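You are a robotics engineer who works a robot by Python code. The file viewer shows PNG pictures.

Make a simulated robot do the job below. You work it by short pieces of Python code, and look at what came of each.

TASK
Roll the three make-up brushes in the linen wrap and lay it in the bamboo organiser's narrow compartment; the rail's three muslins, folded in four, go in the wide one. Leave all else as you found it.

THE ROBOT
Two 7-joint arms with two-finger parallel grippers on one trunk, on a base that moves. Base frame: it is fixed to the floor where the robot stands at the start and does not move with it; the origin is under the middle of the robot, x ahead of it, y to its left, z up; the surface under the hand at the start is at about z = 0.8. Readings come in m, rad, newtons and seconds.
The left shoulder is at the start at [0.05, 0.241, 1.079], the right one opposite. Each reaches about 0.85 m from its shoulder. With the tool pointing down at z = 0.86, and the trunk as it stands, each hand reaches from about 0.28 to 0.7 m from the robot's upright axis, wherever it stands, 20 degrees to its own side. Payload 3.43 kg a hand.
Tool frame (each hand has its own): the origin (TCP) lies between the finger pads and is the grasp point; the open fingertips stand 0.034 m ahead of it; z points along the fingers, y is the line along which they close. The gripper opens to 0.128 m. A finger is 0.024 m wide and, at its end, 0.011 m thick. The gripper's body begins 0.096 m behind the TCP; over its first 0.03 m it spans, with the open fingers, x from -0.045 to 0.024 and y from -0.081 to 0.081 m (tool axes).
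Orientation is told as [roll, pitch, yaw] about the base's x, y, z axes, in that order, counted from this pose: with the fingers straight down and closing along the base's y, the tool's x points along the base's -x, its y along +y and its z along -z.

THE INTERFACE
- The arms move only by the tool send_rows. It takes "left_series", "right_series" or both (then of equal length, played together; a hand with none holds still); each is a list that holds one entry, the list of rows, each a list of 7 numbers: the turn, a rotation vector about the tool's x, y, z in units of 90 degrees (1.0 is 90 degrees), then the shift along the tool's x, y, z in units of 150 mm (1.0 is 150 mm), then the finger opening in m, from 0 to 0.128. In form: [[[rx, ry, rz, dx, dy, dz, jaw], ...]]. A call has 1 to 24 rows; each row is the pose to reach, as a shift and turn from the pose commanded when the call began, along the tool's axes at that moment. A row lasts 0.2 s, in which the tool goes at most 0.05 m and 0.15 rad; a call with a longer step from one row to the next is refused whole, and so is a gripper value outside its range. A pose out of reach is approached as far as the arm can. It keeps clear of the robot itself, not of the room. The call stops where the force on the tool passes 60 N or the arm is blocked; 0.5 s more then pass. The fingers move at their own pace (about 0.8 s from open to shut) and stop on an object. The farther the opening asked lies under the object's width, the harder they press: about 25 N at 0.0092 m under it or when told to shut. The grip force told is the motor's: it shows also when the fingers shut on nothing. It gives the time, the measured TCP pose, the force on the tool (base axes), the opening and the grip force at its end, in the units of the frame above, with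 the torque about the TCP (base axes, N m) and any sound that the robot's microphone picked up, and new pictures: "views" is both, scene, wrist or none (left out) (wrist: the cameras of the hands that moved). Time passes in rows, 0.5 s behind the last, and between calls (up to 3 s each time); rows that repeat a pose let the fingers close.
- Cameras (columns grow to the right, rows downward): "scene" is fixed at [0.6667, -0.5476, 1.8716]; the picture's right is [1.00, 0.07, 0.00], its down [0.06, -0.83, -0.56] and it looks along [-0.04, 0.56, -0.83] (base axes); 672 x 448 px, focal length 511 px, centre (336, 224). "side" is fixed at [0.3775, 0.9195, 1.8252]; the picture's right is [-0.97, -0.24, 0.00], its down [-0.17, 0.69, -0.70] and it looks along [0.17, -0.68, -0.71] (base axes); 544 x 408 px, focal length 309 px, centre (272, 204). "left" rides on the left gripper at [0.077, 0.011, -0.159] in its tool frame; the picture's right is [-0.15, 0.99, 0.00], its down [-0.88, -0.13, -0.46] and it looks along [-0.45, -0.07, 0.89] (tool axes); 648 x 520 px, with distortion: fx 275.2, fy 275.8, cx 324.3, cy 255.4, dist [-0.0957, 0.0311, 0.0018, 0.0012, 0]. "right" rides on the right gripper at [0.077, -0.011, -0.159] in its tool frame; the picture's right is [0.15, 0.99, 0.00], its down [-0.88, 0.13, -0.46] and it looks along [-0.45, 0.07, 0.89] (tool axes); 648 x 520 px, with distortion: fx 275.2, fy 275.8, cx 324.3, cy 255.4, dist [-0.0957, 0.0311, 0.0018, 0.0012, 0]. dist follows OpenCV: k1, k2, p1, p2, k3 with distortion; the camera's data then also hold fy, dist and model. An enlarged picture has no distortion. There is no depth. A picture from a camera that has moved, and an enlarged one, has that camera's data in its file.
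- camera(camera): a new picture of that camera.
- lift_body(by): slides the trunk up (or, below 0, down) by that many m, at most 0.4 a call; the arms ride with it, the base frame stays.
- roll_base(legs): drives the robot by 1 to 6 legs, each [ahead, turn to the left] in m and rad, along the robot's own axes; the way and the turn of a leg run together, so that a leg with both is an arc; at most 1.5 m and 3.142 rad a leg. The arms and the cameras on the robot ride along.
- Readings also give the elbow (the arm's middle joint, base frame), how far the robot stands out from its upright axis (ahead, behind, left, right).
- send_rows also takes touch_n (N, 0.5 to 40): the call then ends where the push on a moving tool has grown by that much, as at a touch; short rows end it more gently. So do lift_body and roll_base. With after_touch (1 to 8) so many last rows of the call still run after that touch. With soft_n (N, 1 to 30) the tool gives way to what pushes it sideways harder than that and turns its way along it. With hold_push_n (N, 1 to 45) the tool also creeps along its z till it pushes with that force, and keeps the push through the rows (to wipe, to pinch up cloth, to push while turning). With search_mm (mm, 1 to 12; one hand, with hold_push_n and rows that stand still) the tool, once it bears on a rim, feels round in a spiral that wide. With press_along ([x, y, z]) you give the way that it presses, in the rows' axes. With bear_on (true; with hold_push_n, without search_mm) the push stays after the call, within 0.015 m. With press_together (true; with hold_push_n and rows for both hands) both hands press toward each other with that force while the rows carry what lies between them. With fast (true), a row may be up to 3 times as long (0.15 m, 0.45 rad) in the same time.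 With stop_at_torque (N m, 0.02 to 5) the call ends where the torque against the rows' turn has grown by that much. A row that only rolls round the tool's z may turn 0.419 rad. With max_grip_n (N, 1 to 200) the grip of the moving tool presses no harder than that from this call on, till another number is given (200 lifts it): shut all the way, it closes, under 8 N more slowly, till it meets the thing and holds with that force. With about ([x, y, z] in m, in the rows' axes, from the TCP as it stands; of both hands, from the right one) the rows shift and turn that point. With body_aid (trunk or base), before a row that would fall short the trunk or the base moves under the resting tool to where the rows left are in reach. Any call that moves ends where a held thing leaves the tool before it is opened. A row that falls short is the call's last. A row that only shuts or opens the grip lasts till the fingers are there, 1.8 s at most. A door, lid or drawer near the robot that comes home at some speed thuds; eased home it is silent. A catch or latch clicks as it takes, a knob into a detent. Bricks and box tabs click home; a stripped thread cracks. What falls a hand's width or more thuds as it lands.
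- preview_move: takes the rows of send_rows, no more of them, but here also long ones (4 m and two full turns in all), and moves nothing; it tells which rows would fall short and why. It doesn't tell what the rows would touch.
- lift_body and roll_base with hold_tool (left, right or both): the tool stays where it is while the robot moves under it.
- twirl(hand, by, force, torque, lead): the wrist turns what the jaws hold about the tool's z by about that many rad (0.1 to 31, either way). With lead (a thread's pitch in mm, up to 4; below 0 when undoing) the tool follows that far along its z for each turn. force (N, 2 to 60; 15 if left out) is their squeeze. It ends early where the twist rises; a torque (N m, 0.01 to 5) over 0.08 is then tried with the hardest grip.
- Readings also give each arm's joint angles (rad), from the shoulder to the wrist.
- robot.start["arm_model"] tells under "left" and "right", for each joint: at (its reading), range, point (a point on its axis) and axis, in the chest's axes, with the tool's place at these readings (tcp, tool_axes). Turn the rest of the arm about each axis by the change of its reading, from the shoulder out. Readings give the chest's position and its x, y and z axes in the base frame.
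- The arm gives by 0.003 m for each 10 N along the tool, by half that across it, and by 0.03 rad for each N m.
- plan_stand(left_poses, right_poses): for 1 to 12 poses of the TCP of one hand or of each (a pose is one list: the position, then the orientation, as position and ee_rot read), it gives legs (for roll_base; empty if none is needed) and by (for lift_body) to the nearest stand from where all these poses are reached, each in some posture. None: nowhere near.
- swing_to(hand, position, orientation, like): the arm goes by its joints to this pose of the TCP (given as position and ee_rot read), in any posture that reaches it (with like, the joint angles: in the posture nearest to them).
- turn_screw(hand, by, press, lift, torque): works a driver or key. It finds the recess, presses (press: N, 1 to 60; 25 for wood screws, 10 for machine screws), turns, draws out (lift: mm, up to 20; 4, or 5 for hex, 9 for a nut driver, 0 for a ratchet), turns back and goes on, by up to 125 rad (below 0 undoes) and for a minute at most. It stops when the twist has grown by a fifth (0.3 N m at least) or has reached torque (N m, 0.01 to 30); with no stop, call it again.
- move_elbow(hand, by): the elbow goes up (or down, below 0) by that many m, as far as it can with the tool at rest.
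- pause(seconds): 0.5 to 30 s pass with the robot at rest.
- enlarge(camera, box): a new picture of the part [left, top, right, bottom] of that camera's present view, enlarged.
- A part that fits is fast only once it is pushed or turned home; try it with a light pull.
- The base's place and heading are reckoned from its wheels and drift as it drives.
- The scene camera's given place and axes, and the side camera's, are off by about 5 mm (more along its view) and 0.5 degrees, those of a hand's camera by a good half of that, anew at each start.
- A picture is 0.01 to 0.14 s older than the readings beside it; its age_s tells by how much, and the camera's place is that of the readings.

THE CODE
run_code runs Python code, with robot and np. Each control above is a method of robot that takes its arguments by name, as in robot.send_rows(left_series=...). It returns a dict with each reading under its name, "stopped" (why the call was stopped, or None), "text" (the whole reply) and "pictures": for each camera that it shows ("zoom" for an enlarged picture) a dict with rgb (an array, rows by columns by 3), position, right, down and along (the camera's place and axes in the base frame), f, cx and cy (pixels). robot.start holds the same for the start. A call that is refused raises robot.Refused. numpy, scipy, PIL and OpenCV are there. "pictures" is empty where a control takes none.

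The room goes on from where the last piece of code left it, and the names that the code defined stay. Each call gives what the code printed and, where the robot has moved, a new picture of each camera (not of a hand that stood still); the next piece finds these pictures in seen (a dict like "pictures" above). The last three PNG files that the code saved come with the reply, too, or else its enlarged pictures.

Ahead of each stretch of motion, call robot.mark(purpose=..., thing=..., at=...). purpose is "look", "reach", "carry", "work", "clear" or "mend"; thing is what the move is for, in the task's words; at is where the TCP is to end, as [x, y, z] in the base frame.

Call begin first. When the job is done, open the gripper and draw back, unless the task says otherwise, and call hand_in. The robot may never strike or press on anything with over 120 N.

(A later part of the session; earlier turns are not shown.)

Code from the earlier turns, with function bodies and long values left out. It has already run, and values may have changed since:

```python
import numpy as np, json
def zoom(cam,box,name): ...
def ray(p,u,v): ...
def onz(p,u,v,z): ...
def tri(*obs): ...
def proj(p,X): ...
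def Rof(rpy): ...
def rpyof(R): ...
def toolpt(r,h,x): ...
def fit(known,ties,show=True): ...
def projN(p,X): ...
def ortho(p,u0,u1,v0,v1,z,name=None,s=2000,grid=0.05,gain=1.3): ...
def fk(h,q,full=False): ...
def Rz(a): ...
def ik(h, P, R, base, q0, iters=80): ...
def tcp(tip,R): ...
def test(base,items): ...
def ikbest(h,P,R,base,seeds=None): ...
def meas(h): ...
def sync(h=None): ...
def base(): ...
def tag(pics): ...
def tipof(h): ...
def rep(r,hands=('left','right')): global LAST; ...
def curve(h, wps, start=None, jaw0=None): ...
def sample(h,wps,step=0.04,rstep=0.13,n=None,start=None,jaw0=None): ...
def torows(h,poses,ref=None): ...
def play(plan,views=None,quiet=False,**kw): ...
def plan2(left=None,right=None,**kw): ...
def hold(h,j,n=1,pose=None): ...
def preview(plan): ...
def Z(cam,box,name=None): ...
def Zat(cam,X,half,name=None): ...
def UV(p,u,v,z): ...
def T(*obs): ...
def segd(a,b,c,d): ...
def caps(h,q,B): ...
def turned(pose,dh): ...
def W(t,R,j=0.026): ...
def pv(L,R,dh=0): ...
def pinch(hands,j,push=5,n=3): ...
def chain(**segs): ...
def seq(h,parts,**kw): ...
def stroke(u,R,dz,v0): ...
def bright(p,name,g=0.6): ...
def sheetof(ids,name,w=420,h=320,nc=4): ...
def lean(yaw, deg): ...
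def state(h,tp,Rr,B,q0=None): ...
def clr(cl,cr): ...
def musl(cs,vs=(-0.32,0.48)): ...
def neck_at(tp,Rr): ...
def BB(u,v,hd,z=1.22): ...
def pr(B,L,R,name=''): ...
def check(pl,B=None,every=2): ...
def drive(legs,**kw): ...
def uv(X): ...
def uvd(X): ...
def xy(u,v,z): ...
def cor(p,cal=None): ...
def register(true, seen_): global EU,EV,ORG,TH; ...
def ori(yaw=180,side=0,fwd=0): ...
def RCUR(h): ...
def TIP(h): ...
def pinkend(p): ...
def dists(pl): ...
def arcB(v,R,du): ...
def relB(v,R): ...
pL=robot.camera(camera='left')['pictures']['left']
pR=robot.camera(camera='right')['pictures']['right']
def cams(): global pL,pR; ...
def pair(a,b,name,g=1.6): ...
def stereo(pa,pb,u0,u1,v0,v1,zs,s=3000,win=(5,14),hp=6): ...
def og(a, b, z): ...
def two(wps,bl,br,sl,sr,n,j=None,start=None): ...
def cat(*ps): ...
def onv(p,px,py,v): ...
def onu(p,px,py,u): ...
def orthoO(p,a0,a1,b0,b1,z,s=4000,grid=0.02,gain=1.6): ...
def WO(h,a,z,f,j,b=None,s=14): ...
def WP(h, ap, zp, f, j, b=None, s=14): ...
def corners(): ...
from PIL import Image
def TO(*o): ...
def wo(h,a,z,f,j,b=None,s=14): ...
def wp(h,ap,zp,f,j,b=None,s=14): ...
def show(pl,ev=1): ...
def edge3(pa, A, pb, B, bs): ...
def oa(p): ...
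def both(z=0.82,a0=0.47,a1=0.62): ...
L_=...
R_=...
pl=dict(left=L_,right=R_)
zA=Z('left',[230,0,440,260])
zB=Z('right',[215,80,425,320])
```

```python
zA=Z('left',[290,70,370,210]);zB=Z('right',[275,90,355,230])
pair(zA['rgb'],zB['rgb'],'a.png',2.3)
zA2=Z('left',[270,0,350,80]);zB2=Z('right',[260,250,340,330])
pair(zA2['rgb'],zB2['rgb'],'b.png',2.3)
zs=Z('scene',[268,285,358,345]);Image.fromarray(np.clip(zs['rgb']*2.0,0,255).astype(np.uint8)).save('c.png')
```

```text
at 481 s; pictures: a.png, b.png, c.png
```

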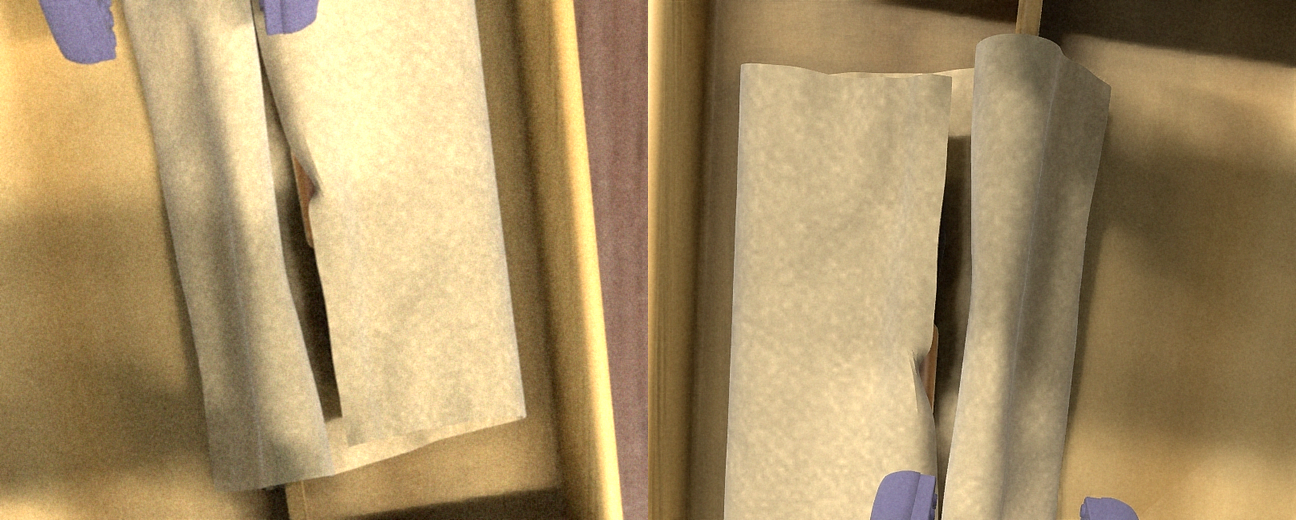

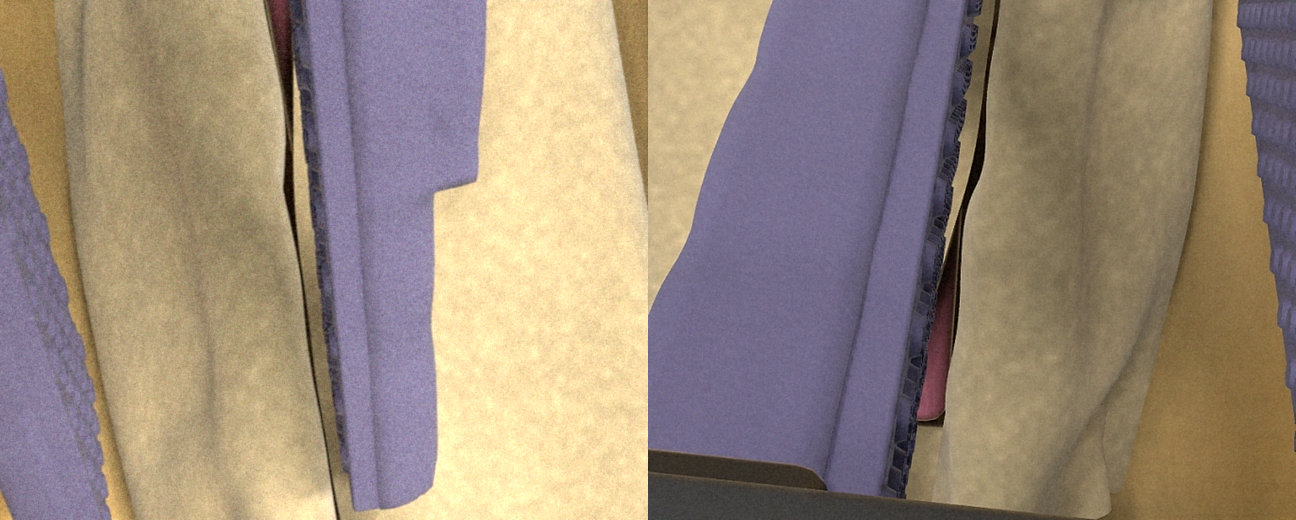

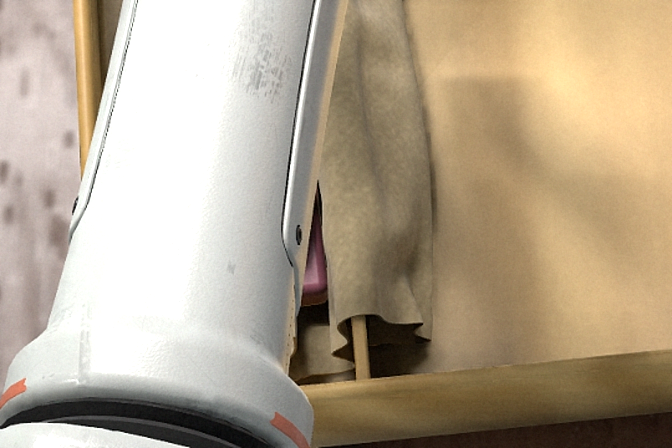

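```python
def wn(h,an,z,j,b,s,f=0): # by the near pad's tip
    t=np.radians(f);return wo(h,an+j/2*np.cos(t),z+j/2*np.sin(t),f,j,b,s)
L_=sample('left',[wo('left',0.575,0.875,0,0.036,b=0.195,s=17)],n=5)
R_=sample('right',[wn('right',0.5615,0.853,0.038,0.05,6),wn('right',0.5615,0.846,0.04,0.062,5),wn('right',0.5615,0.830,0.04,0.063,5)],n=7)
pl=dict(left=L_,right=R_);show(pl,2);check(pl,every=1)
robot.mark(purpose='work',thing='linen wrap',at=[float(x) for x in R_[-1][0]])
r=play(pl,quiet=True)
R_=sample('right',[wn('right',0.5615,0.8105,0.04,0.063,5)],n=5)
r=play(dict(right=R_),touch_n=7)
print(oa(tipof('right')))
cams()
zA=Z('left',[230,0,440,200]);zB=Z('right',[215,130,425,330])
pair(zA['rgb'],zB['rgb'],'a.png',1.8)
```

```text
left (0.569 0.139 0.873|0.029) (0.573 0.172 0.874|0.033) (0.575 0.195 0.875|0.036) (0.575 0.195 0.875|0.036)
right (0.576 0.012 0.853|0.031) (0.579 0.037 0.853|0.036) (0.581 0.061 0.848|0.040) (0.582 0.063 0.830|0.040) (0.582 0.063 0.830|0.040)
N 7 clr 0.015 musl 0.125 0.111 err 0.000 0.000 margin 0.51 0.36 {'left': [1.18, 1.15, -1.39, 1.97, -1.57, 1.26, -0.75], 'right': [1.38, -0.04, -1.73, 1.36, -1.72, 1.3, -0.2]}
t 482.4 stopped None
   ["left joints allow a turn about the tool's z of: [2.269, -3.665]", "right joints allow a turn about the tool's z of: [3.665, -2.793]"]
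t 483.7 stopped None
  right tip [ 0.5776 -0.0047  0.8104] rot [  0.2   5.4 -80.2] F [0.0, 0.3, 0.4] w 0.0398 g 0.1 q [ 1.24 -0.03 -1.62  1.33 -1.87  1.37 -0.24]
   ["right joints allow a turn about the tool's z of: [3.665, -2.793]"]
(0.5827, 0.0624, 0.8104)
at 484 s; pictures: scene, right, left, side, a.png
```

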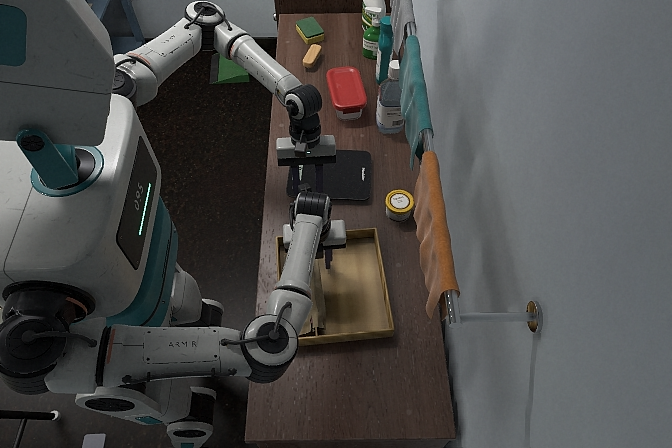

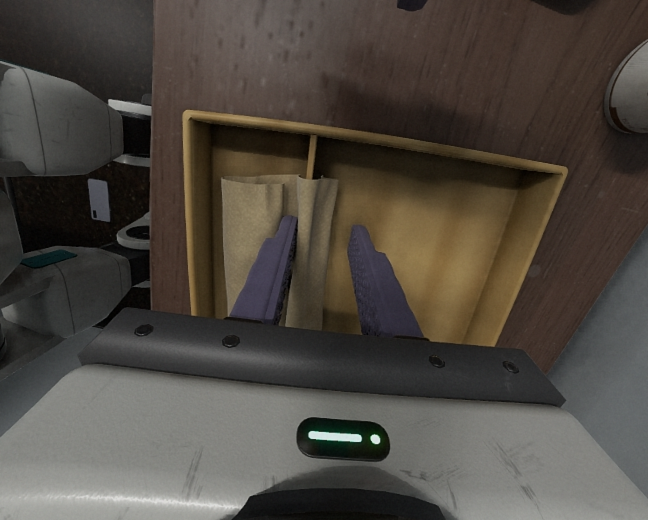

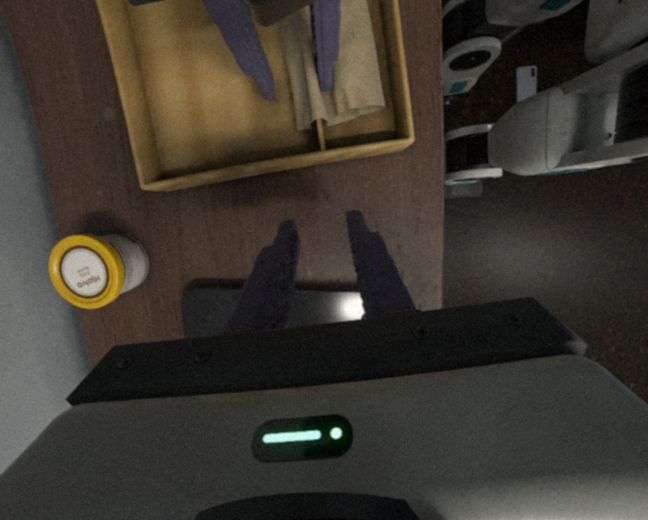

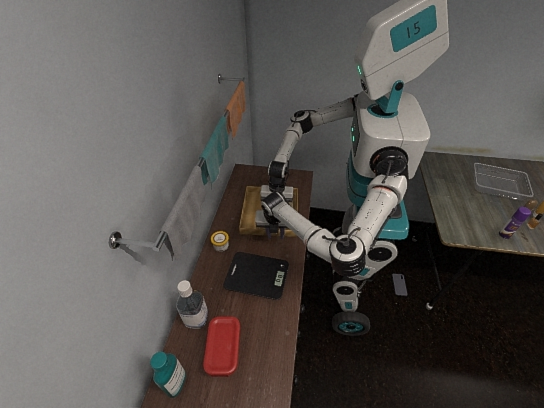

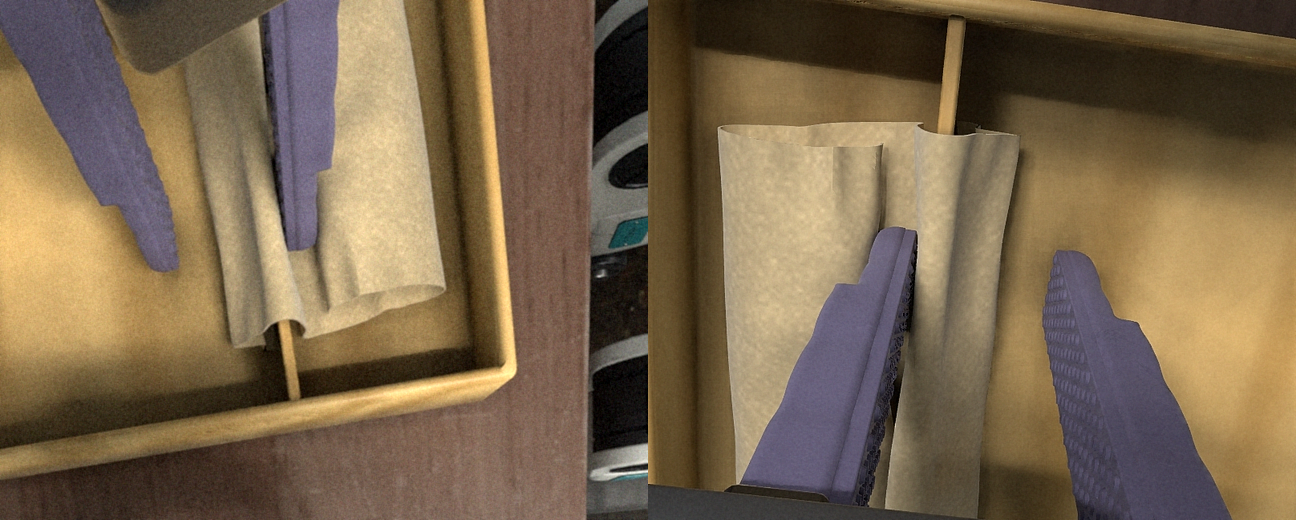

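```python
R_=sample('right',[wn('right',0.5495,0.8105,0.04,0.063,5)],n=3)
R_+=sample('right',[wn('right',0.554,0.813,0.04,0.063,5),wn('right',0.558,0.832,0.04,0.060,5),wn('right',0.560,0.848,0.04,0.035,5),wn('right',0.5615,0.845,0.04,0.002,5)],n=7,start=R_[-1][:2],jaw0=0.04)
L_=sample('left',[wo('left',0.575,0.875,0,0.036,b=0.195,s=17)],n=4)
L_+=sample('left',[wo('left',0.575,0.872,0,0.04,b=0.15,s=17)],n=6,start=L_[-1][:2],jaw0=0.036)
pl=dict(left=L_,right=R_);show(pl,2);check(pl,every=1)
r=play(pl)
cams()
zA=Z('left',[230,0,440,240]);zB=Z('right',[215,90,425,330])
pair(zA['rgb'],zB['rgb'],'a.png',1.8);both(0.82)
```

```text
left (0.575 0.195 0.875|0.036) (0.575 0.195 0.875|0.036) (0.575 0.189 0.875|0.037) (0.575 0.171 0.873|0.038) (0.575 0.154 0.872|0.040) (0.575 0.150 0.872|0.040)
right (0.578 0.063 0.810|0.040) (0.570 0.063 0.810|0.040) (0.578 0.060 0.831|0.040) (0.580 0.037 0.848|0.040) (0.581 0.008 0.846|0.040) (0.582 0.002 0.845|0.040)
N 10 clr 0.013 musl 0.122 0.109 err 0.000 0.000 margin 0.53 0.36 {'left': [1.21, 1.04, -1.44, 1.98, -1.62, 1.25, -0.61], 'right': [1.43, 0.16, -1.74, 1.56, -1.7, 1.3, -0.2]}
t 486.1 stopped None
  left tip [0.5636 0.0826 0.8701] rot [  1.2  16.7 100.3] F [0.4, -0.3, 0.5] w 0.0394 g 0.1 q [ 1.27  1.04 -1.51  1.98 -1.61  1.22 -0.6 ]
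  right tip [ 0.5818 -0.0649  0.8446] rot [  0.4   5.1 -80.2] F [0.9, -0.1, -0.5] w 0.04 g 0.1 q [ 1.3   0.17 -1.58  1.56 -1.82  1.42 -0.22]
   ["left joints allow a turn about the tool's z of: [2.269, -3.491]", "right joints allow a turn about the tool's z of: [3.665, -2.793]"]
at 486 s; pictures: scene, right, left, side, a.png, b.png
```

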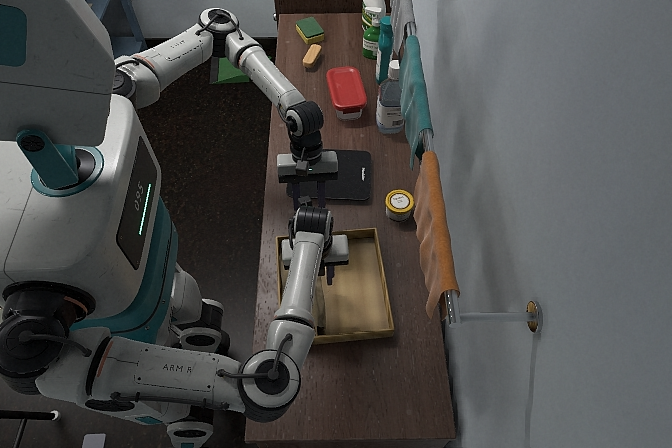

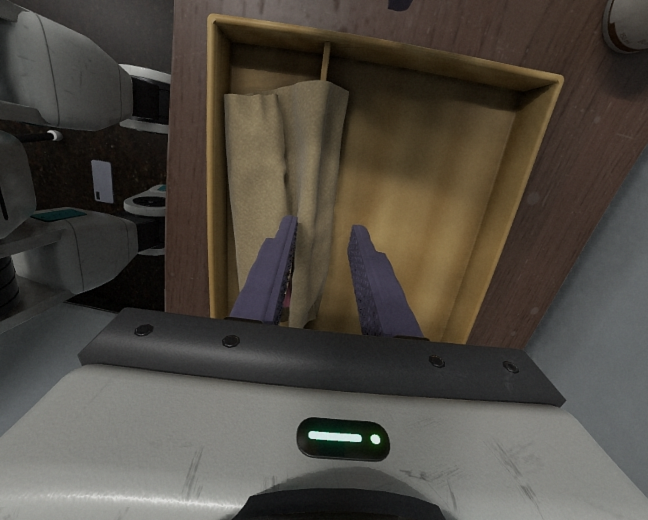

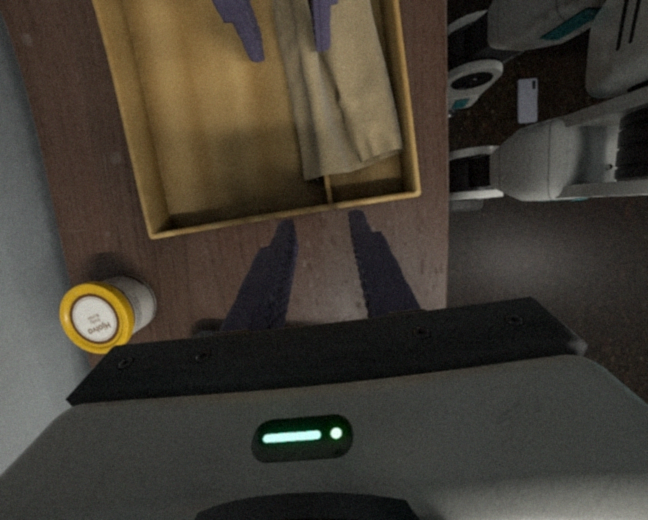

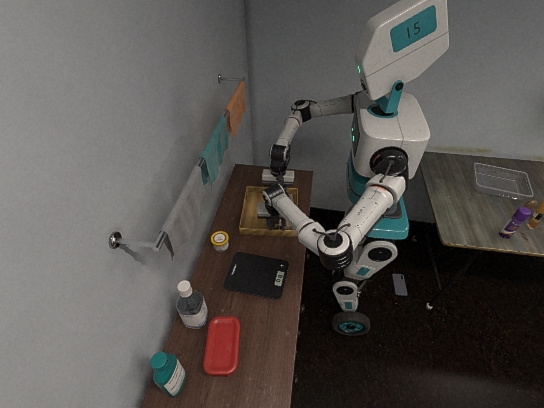

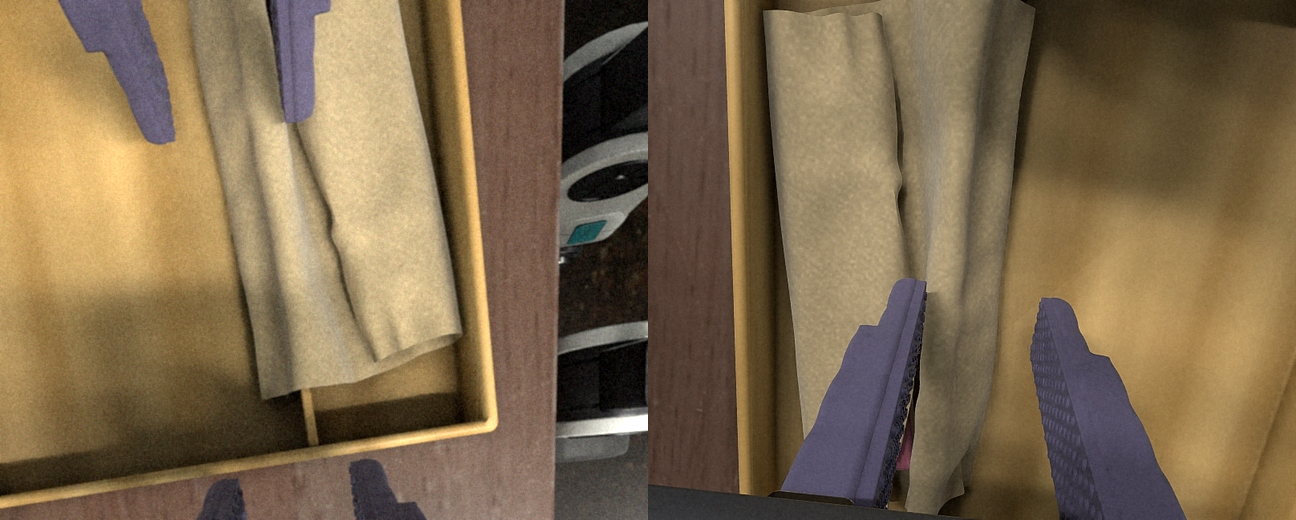

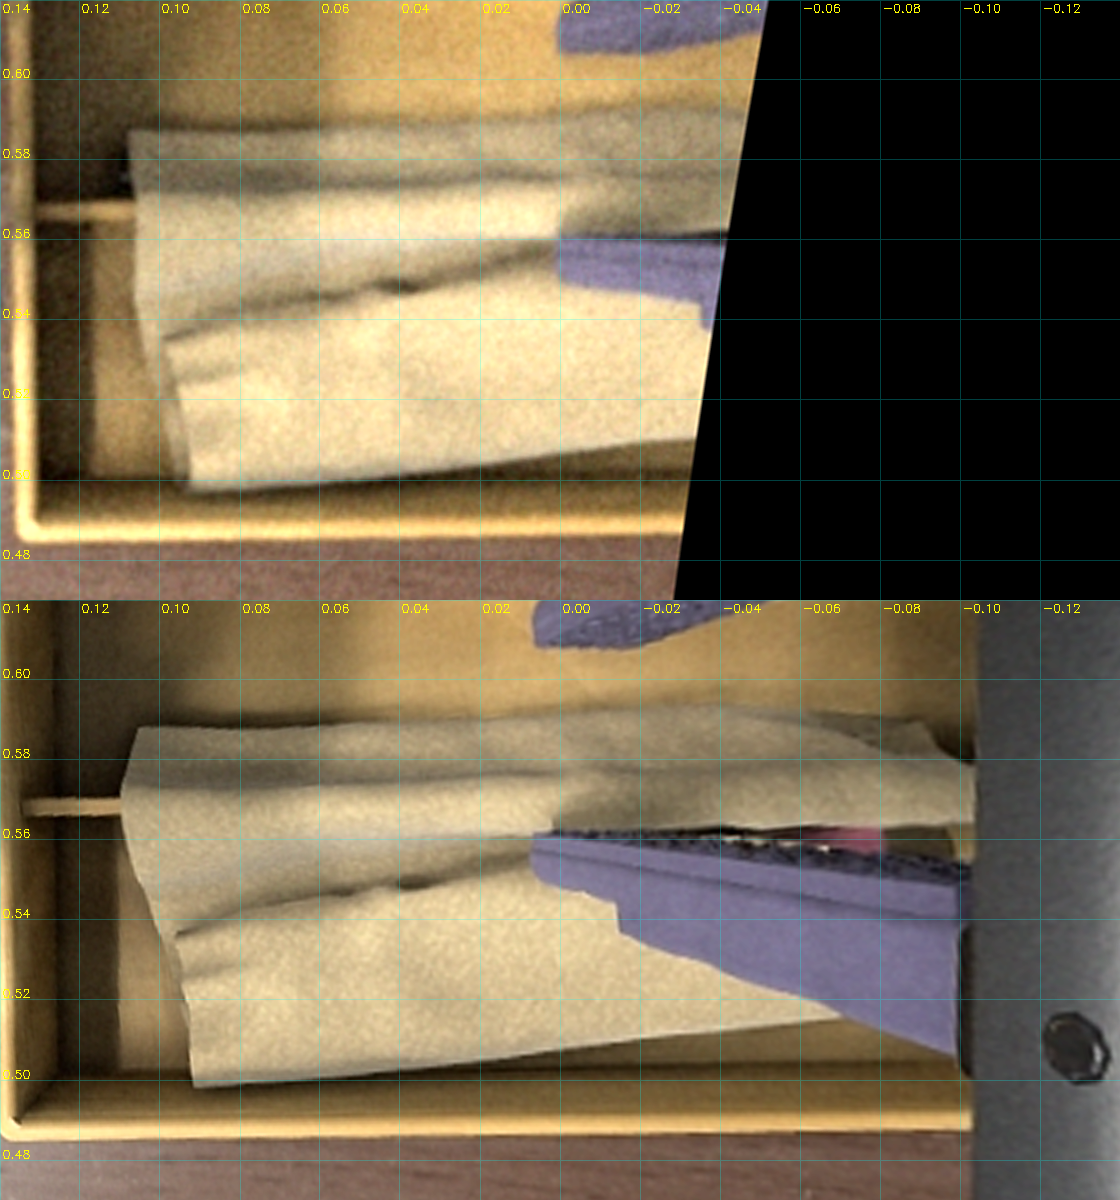

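```python
R_=sample('right',[wn('right',0.5625,0.830,0.04,0.001,5),wn('right',0.5625,0.8105,0.04,0.001,5)],n=6)
r=play(dict(right=R_),touch_n=7)
print(oa(tipof('right')))
if not r['stopped']:
    R_=sample('right',[wn('right',0.5525,0.8105,0.04,0.001,5)],n=3)
    R_+=sample('right',[wn('right',0.556,0.813,0.04,0.001,5),wn('right',0.559,0.832,0.04,-0.002,6),wn('right',0.561,0.848,0.04,-0.03,9),wn('right',0.5625,0.845,0.04,-0.064,12)],n=7,start=R_[-1][:2],jaw0=0.04)
    L_=hold('left',0.04,4)+sample('left',[wn('left',0.56,0.868,0.04,0.10,16),wn('left',0.5615,0.853,0.04,0.072,15)],n=6)
    pl=dict(left=L_,right=R_);check(pl,every=1)
    r=play(pl)
cams()
zA=Z('left',[230,0,440,280]);zB=Z('right',[215,0,425,290])
pair(zA['rgb'],zB['rgb'],'a.png',1.8);both(0.82)
```

```text
t 487.9 stopped None
  right tip [ 0.5834 -0.0665  0.8106] rot [  0.3   5.  -80.2] F [2.3, -0.2, -0.2] w 0.0398 g 0.0 q [ 1.25  0.16 -1.62  1.51 -1.87  1.37 -0.25]
   ["right joints allow a turn about the tool's z of: [3.84, -2.793]"]
(0.5837, 0.0003, 0.8106)
N 10 clr 0.019 musl 0.113 0.104 err 0.000 0.000 margin 0.53 0.56 {'left': [1.27, 0.78, -1.55, 1.91, -1.71, 1.23, -0.4], 'right': [1.35, 0.47, -1.65, 1.76, -1.75, 1.23, -0.31]}
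t 490.4 stopped None
  left tip [0.5768 0.0052 0.851 ] rot [  1.3  14.6 100.2] F [-0.1, 0.8, 1.7] w 0.0394 g 0.0 q [ 1.26  0.77 -1.54  1.9  -1.72  1.24 -0.4 ]
  right tip [ 0.5879 -0.1312  0.8449] rot [  1.2  12.  -80.1] F [1.1, 0.0, -0.4] w 0.04 g 0.0 q [ 1.26  0.47 -1.54  1.77 -1.82  1.31 -0.33]
   ["left joints allow a turn about the tool's z of: [2.618, -3.491]", "right joints allow a turn about the tool's z of: [3.84, -2.618]"]
at 490 s; pictures: scene, right, left, side, a.png, b.png
```

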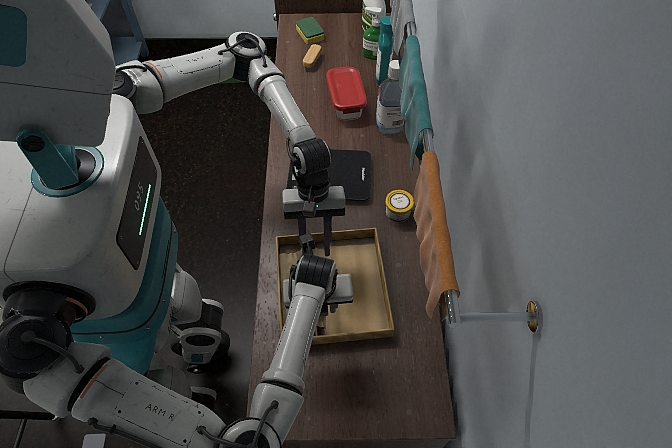

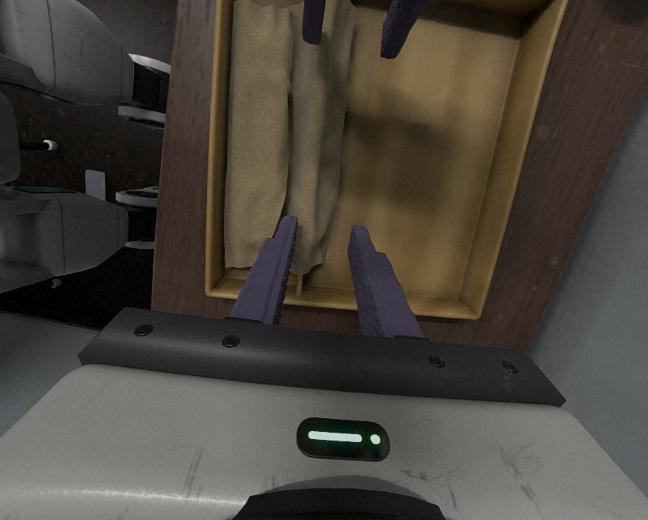

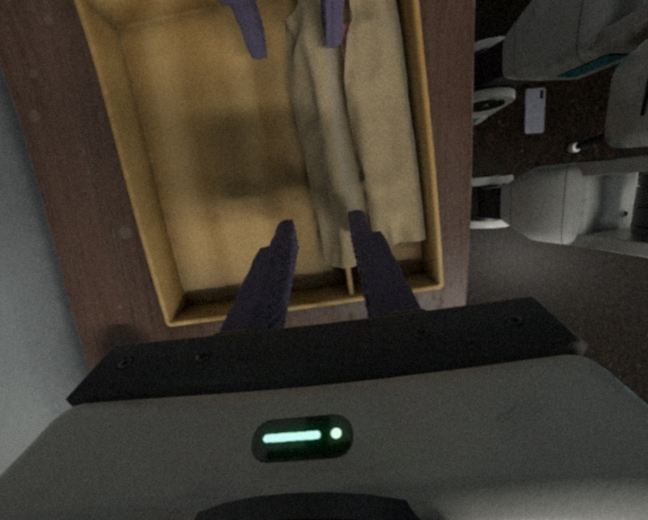

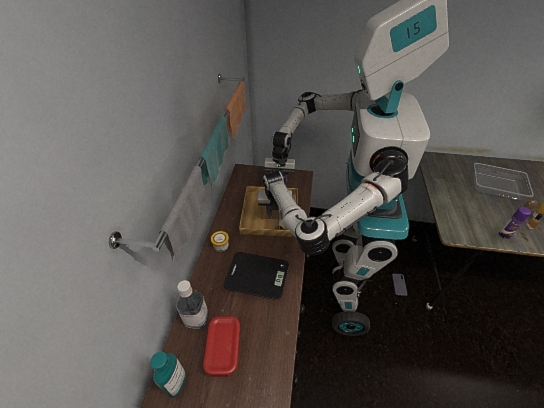

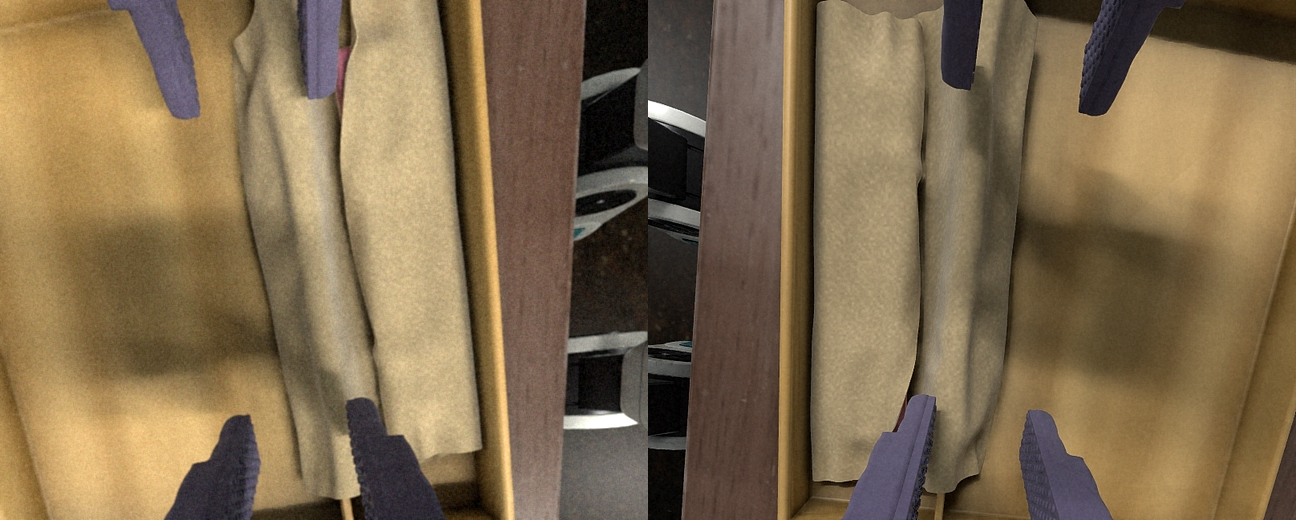

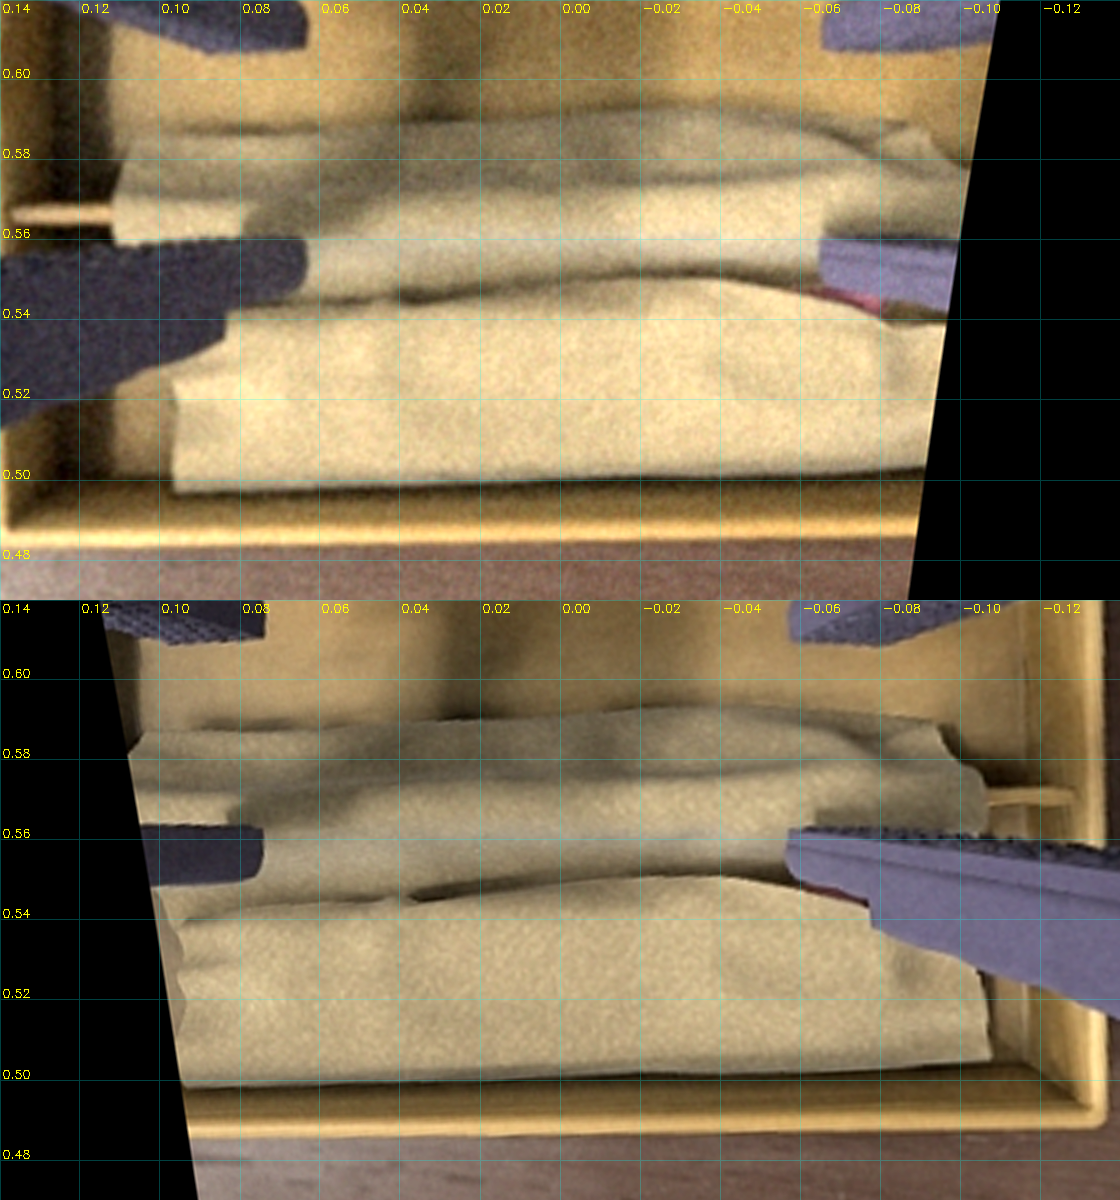

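```python
L_=sample('left',[wn('left',0.556,0.838,0.04,0.070,18),wn('left',0.5545,0.823,0.04,0.070,18)],n=4)
R_=sample('right',[wn('right',0.5615,0.838,0.038,-0.046,18),wn('right',0.5605,0.825,0.038,-0.046,18)],n=4)
pl=dict(left=L_,right=R_);check(pl,every=1)
robot.mark(purpose='work',thing='linen wrap',at=[float(x) for x in WO('right',0.567,0.8115,0,0.038,b=-0.046,s=18)[0]])
r=play(pl,quiet=True)
L_=sample('left',[wn('left',0.551,0.816,0.04,0.070,18),wn('left',0.5445,0.8115,0.04,0.070,18)],n=5)
R_=sample('right',[wn('right',0.5565,0.817,0.038,-0.046,18),wn('right',0.549,0.8115,0.038,-0.046,18)],n=5)
pl=dict(left=L_,right=R_)
r=play(pl,touch_n=8)
print(oa(tipof('left')),oa(tipof('right')))
cams()
zA=Z('left',[230,0,440,300]);zB=Z('right',[215,0,425,300])
pair(zA['rgb'],zB['rgb'],'a.png',1.8);both(0.82)
```

```text
N 4 clr 0.024 musl 0.119 0.106 err 0.000 0.000 margin 0.60 0.74 {'left': [1.15, 0.8, -1.5, 1.89, -1.77, 1.17, -0.45], 'right': [1.23, 0.49, -1.6, 1.76, -1.82, 1.14, -0.35]}
t 491.5 stopped None
   ["left joints allow a turn about the tool's z of: [2.443, -3.491]", "right joints allow a turn about the tool's z of: [4.014, -2.618]"]
t 492.9 stopped None
  left tip [0.5598 0.0022 0.8095] rot [  1.5  17.6 100.3] F [1.2, 0.3, 2.1] w 0.0395 g 0.1 q [ 1.16  0.8  -1.57  1.91 -1.79  1.12 -0.43]
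  right tip [ 0.573  -0.1139  0.8123] rot [  1.6  17.9 -80. ] F [3.7, -0.6, 1.0] w 0.0395 g 0.2 q [ 1.16  0.5  -1.56  1.78 -1.89  1.17 -0.34]
   ["left joints allow a turn about the tool's z of: [2.618, -3.491]", "right joints allow a turn about the tool's z of: [4.014, -2.618]"]
(0.5655, 0.0707, 0.8095) (0.5695, -0.046, 0.8123)
at 493 s; pictures: scene, right, left, side, a.png, b.png
```

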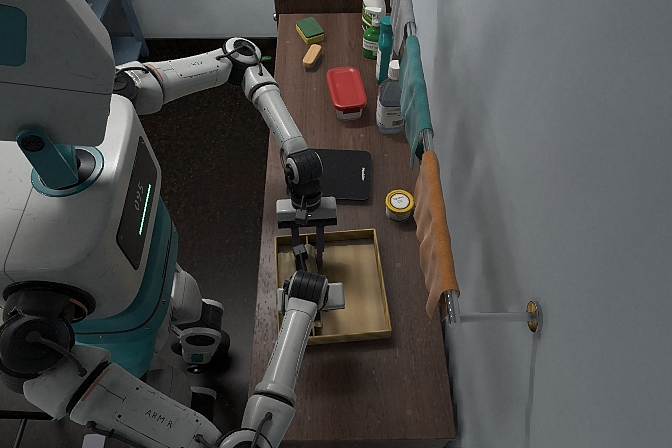

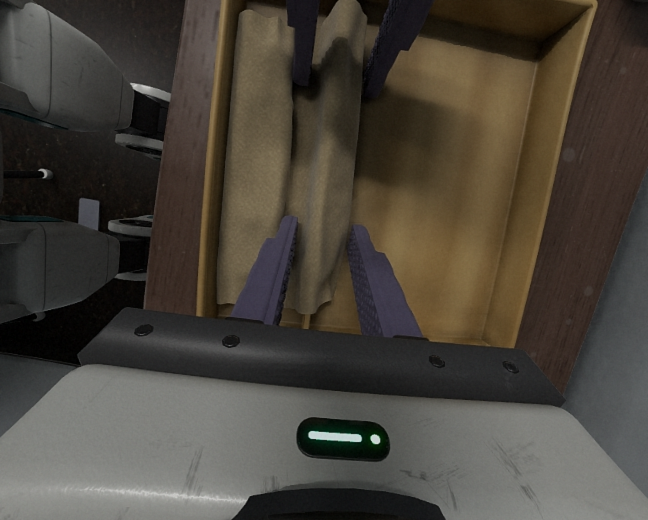

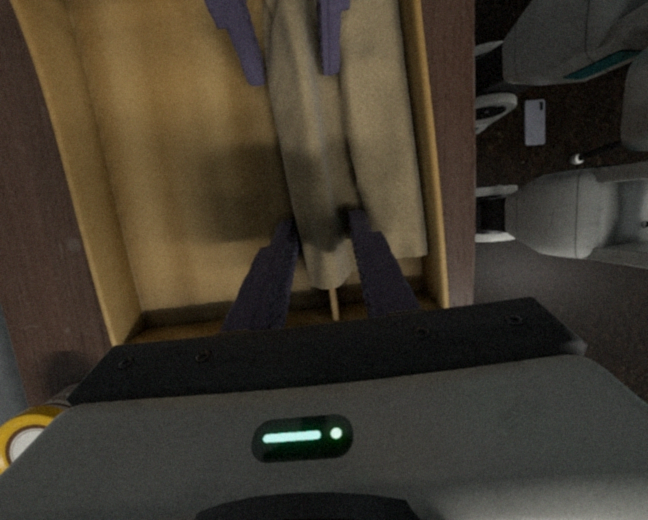

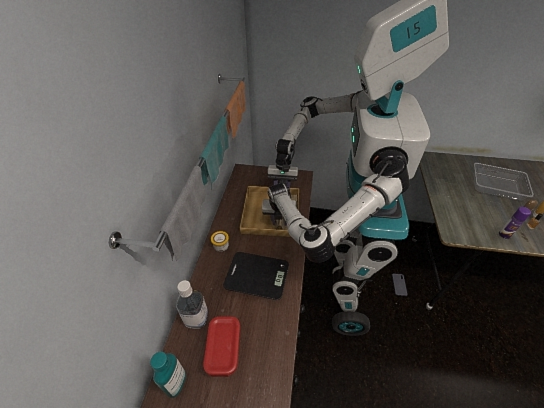

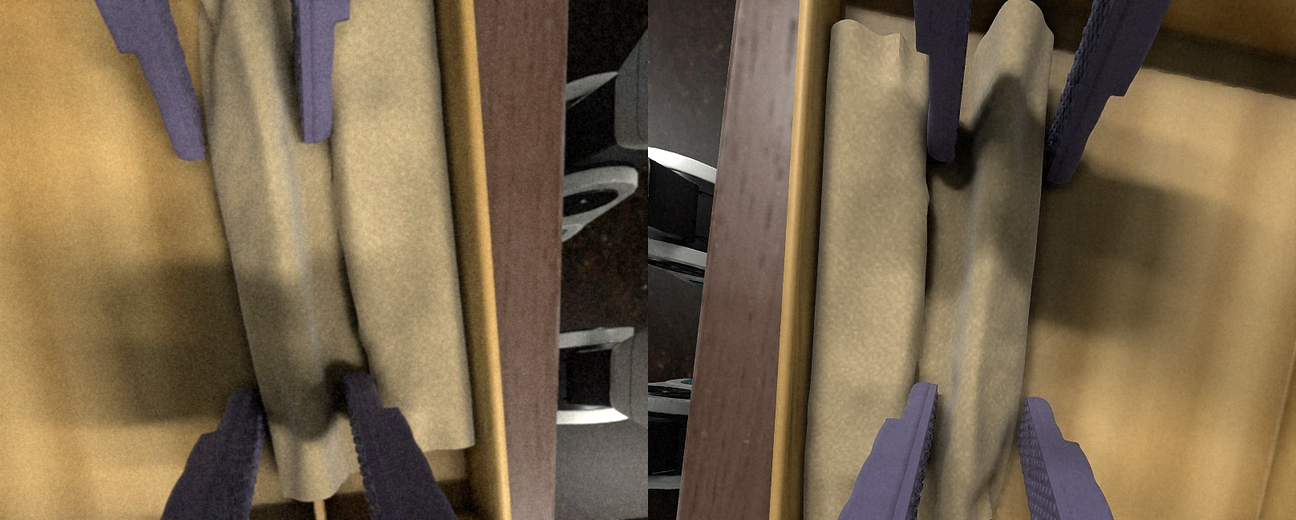

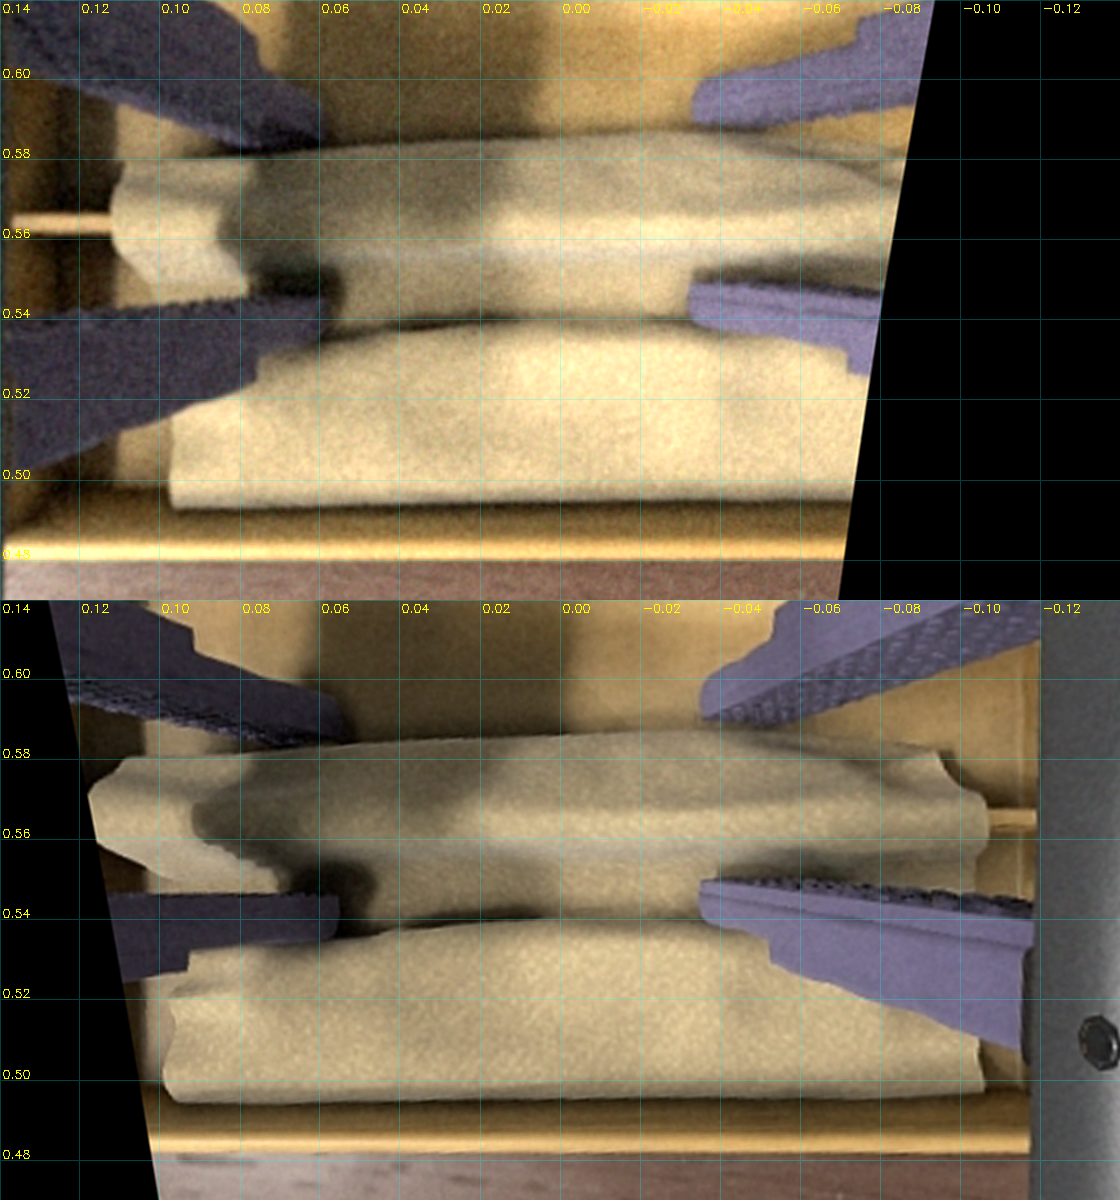

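```python
zA=Z('left',[280,190,360,300]);zB=Z('right',[325,0,405,110]);pair(zA['rgb'],zB['rgb'],'a.png',2.2)
zA2=Z('left',[235,0,315,110]);zB2=Z('right',[295,200,375,325]);pair(zA2['rgb'],zB2['rgb'],'b.png',2.2)
zs=Z('scene',[298,312,338,342]);Image.fromarray(np.clip(zs['rgb']*2.2,0,255).astype(np.uint8)).save('c.png')
for f in (-12,-18,-24):
    check(dict(left=[WP('left',0.585,0.815,f,0.036,b=0.07,s=18)],right=[WP('right',0.588,0.815,f,0.036,b=-0.046,s=18)]))
    check(dict(left=[WP('left',0.585,0.845,f,0.036,b=0.07,s=18)],right=[WP('right',0.588,0.845,f,0.036,b=-0.046,s=18)]))
```

```text
N 1 clr 0.034 musl 0.096 0.086 err 0.000 0.000 margin 0.74 0.78 {'left': [1.2, 0.7, -1.55, 1.68, -1.51, 1.27, -0.64], 'right': [1.23, 0.43, -1.58, 1.55, -1.55, 1.23, -0.59]}
N 1 clr 0.034 musl 0.080 0.069 err 0.000 0.000 margin 0.71 0.75 {'left': [1.27, 0.72, -1.56, 1.72, -1.46, 1.3, -0.61], 'right': [1.3, 0.44, -1.58, 1.59, -1.49, 1.25, -0.56]}
N 1 clr 0.030 musl 0.079 0.071 err 0.000 0.000 margin 0.67 0.71 {'left': [1.24, 0.64, -1.58, 1.54, -1.39, 1.34, -0.74], 'right': [1.24, 0.37, -1.59, 1.4, -1.41, 1.29, -0.72]}
N 1 clr 0.030 musl 0.059 0.049 err 0.000 0.000 margin 0.64 0.69 {'left': [1.31, 0.66, -1.59, 1.58, -1.34, 1.36, -0.71], 'right': [1.31, 0.39, -1.59, 1.45, -1.36, 1.31, -0.68]}
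N 1 clr 0.026 musl 0.068 0.063 err 0.000 0.000 margin 0.59 0.63 {'left': [1.27, 0.56, -1.62, 1.39, -1.27, 1.41, -0.83], 'right': [1.26, 0.31, -1.61, 1.24, -1.29, 1.37, -0.83]}
N 1 clr 0.026 musl 0.044 0.037 err 0.000 0.000 margin 0.57 0.61 {'left': [1.34, 0.58, -1.64, 1.44, -1.22, 1.43, -0.8], 'right': [1.32, 0.33, -1.62, 1.3, -1.24, 1.38, -0.8]}
at 493 s; pictures: a.png, b.png, c.png
```

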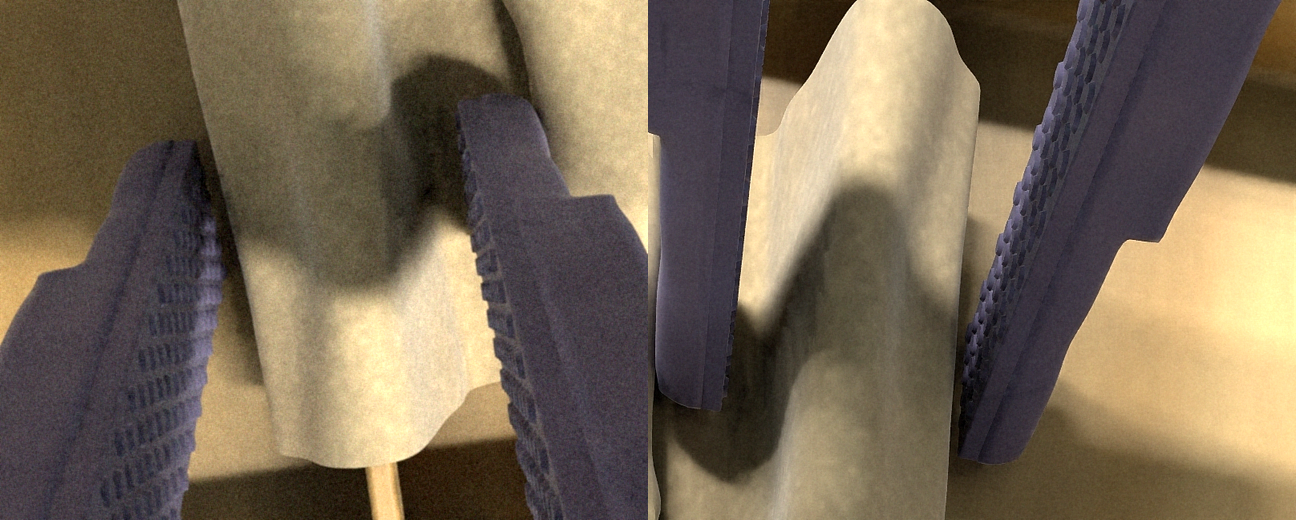

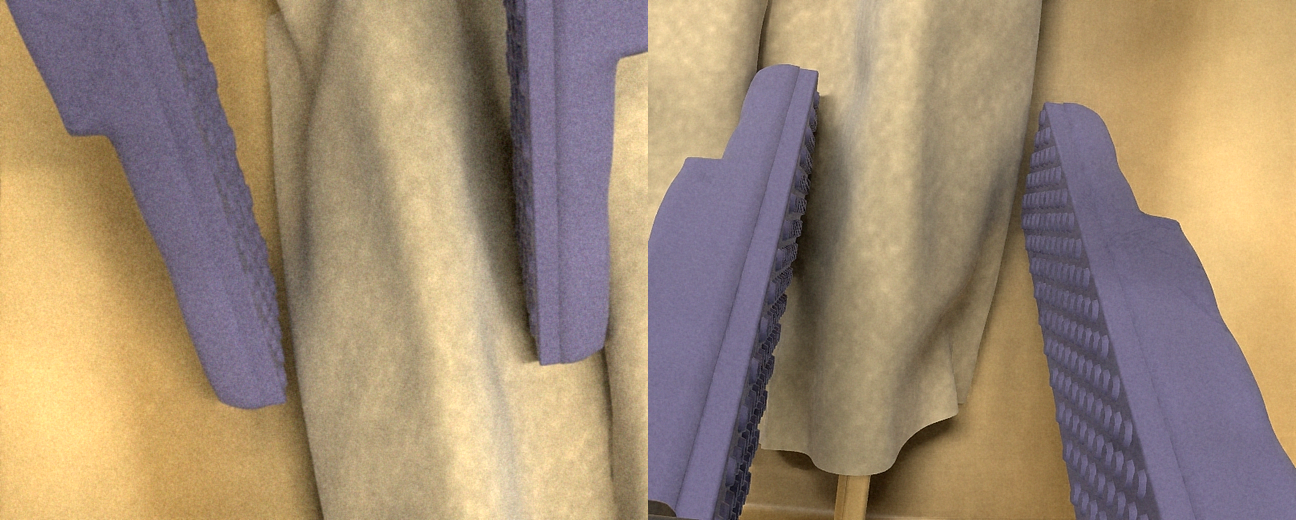

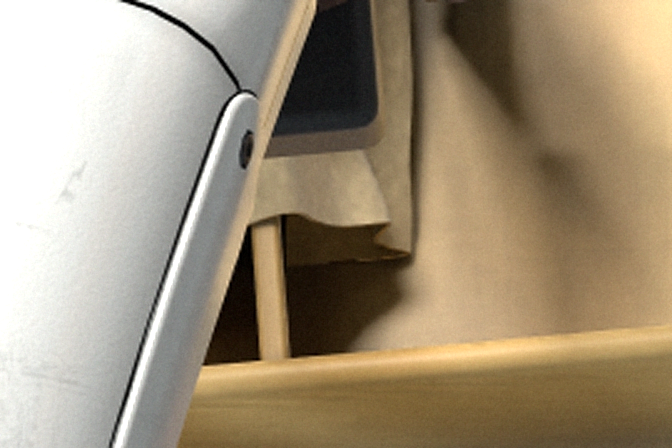

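```python
print('B left corner',TO((zA,279,453),(zB,331,83)))
print('B right crease',TO((zB2,316,402),(zs,411,256)))
L_=sample('left',[wp('left',0.581,0.8135,-12,0.032,b=0.07,s=18),wp('left',0.5755,0.8145,-20,0.029,b=0.07,s=18),wp('left',0.577,0.829,-23,0.029,b=0.07,s=18),wp('left',0.574,0.842,-23,0.029,b=0.07,s=18),wp('left',0.566,0.849,-20,0.029,b=0.07,s=18)],n=12)
R_=sample('right',[wp('right',0.585,0.8105,-8,0.032,b=-0.046,s=18),wp('right',0.5775,0.811,-12,0.028,b=-0.046,s=18),wp('right',0.5775,0.826,-21,0.028,b=-0.046,s=18),wp('right',0.575,0.840,-23,0.028,b=-0.046,s=18),wp('right',0.567,0.847,-20,0.028,b=-0.046,s=18)],n=12)
pl=dict(left=L_,right=R_);show(pl);check(pl,every=1)
```

```text
B left corner (array([0.5796, 0.1077, 0.8215]), array([0.0004, 0.0004]))
B right crease (array([ 0.5848, -0.0972,  0.8018]), array([0.0012, 0.0012]))
left (0.565 0.070 0.812|0.039) (0.565 0.070 0.814|0.037) (0.565 0.070 0.815|0.035) (0.565 0.070 0.816|0.034) (0.565 0.070 0.817|0.032) (0.565 0.070 0.818|0.031) (0.563 0.070 0.818|0.030) (0.562 0.070 0.819|0.029) (0.563 0.070 0.831|0.029) (0.562 0.070 0.845|0.029) (0.556 0.070 0.852|0.029) (0.552 0.070 0.854|0.029)
right (0.569 -0.046 0.812|0.037) (0.569 -0.046 0.812|0.035) (0.569 -0.046 0.812|0.033) (0.569 -0.046 0.813|0.031) (0.564 -0.046 0.814|0.029) (0.564 -0.046 0.815|0.028) (0.564 -0.046 0.819|0.028) (0.564 -0.046 0.825|0.028) (0.564 -0.046 0.831|0.028) (0.563 -0.046 0.843|0.028) (0.557 -0.046 0.850|0.028) (0.554 -0.046 0.852|0.028)
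N 12 clr 0.027 musl 0.056 0.051 err 0.000 0.000 margin 0.60 0.65 {'left': [1.31, 0.66, -1.6, 1.61, -1.31, 1.37, -0.69], 'right': [1.31, 0.4, -1.6, 1.49, -1.34, 1.32, -0.67]}
at 493 s; pictures: none, as the robot has not moved
```

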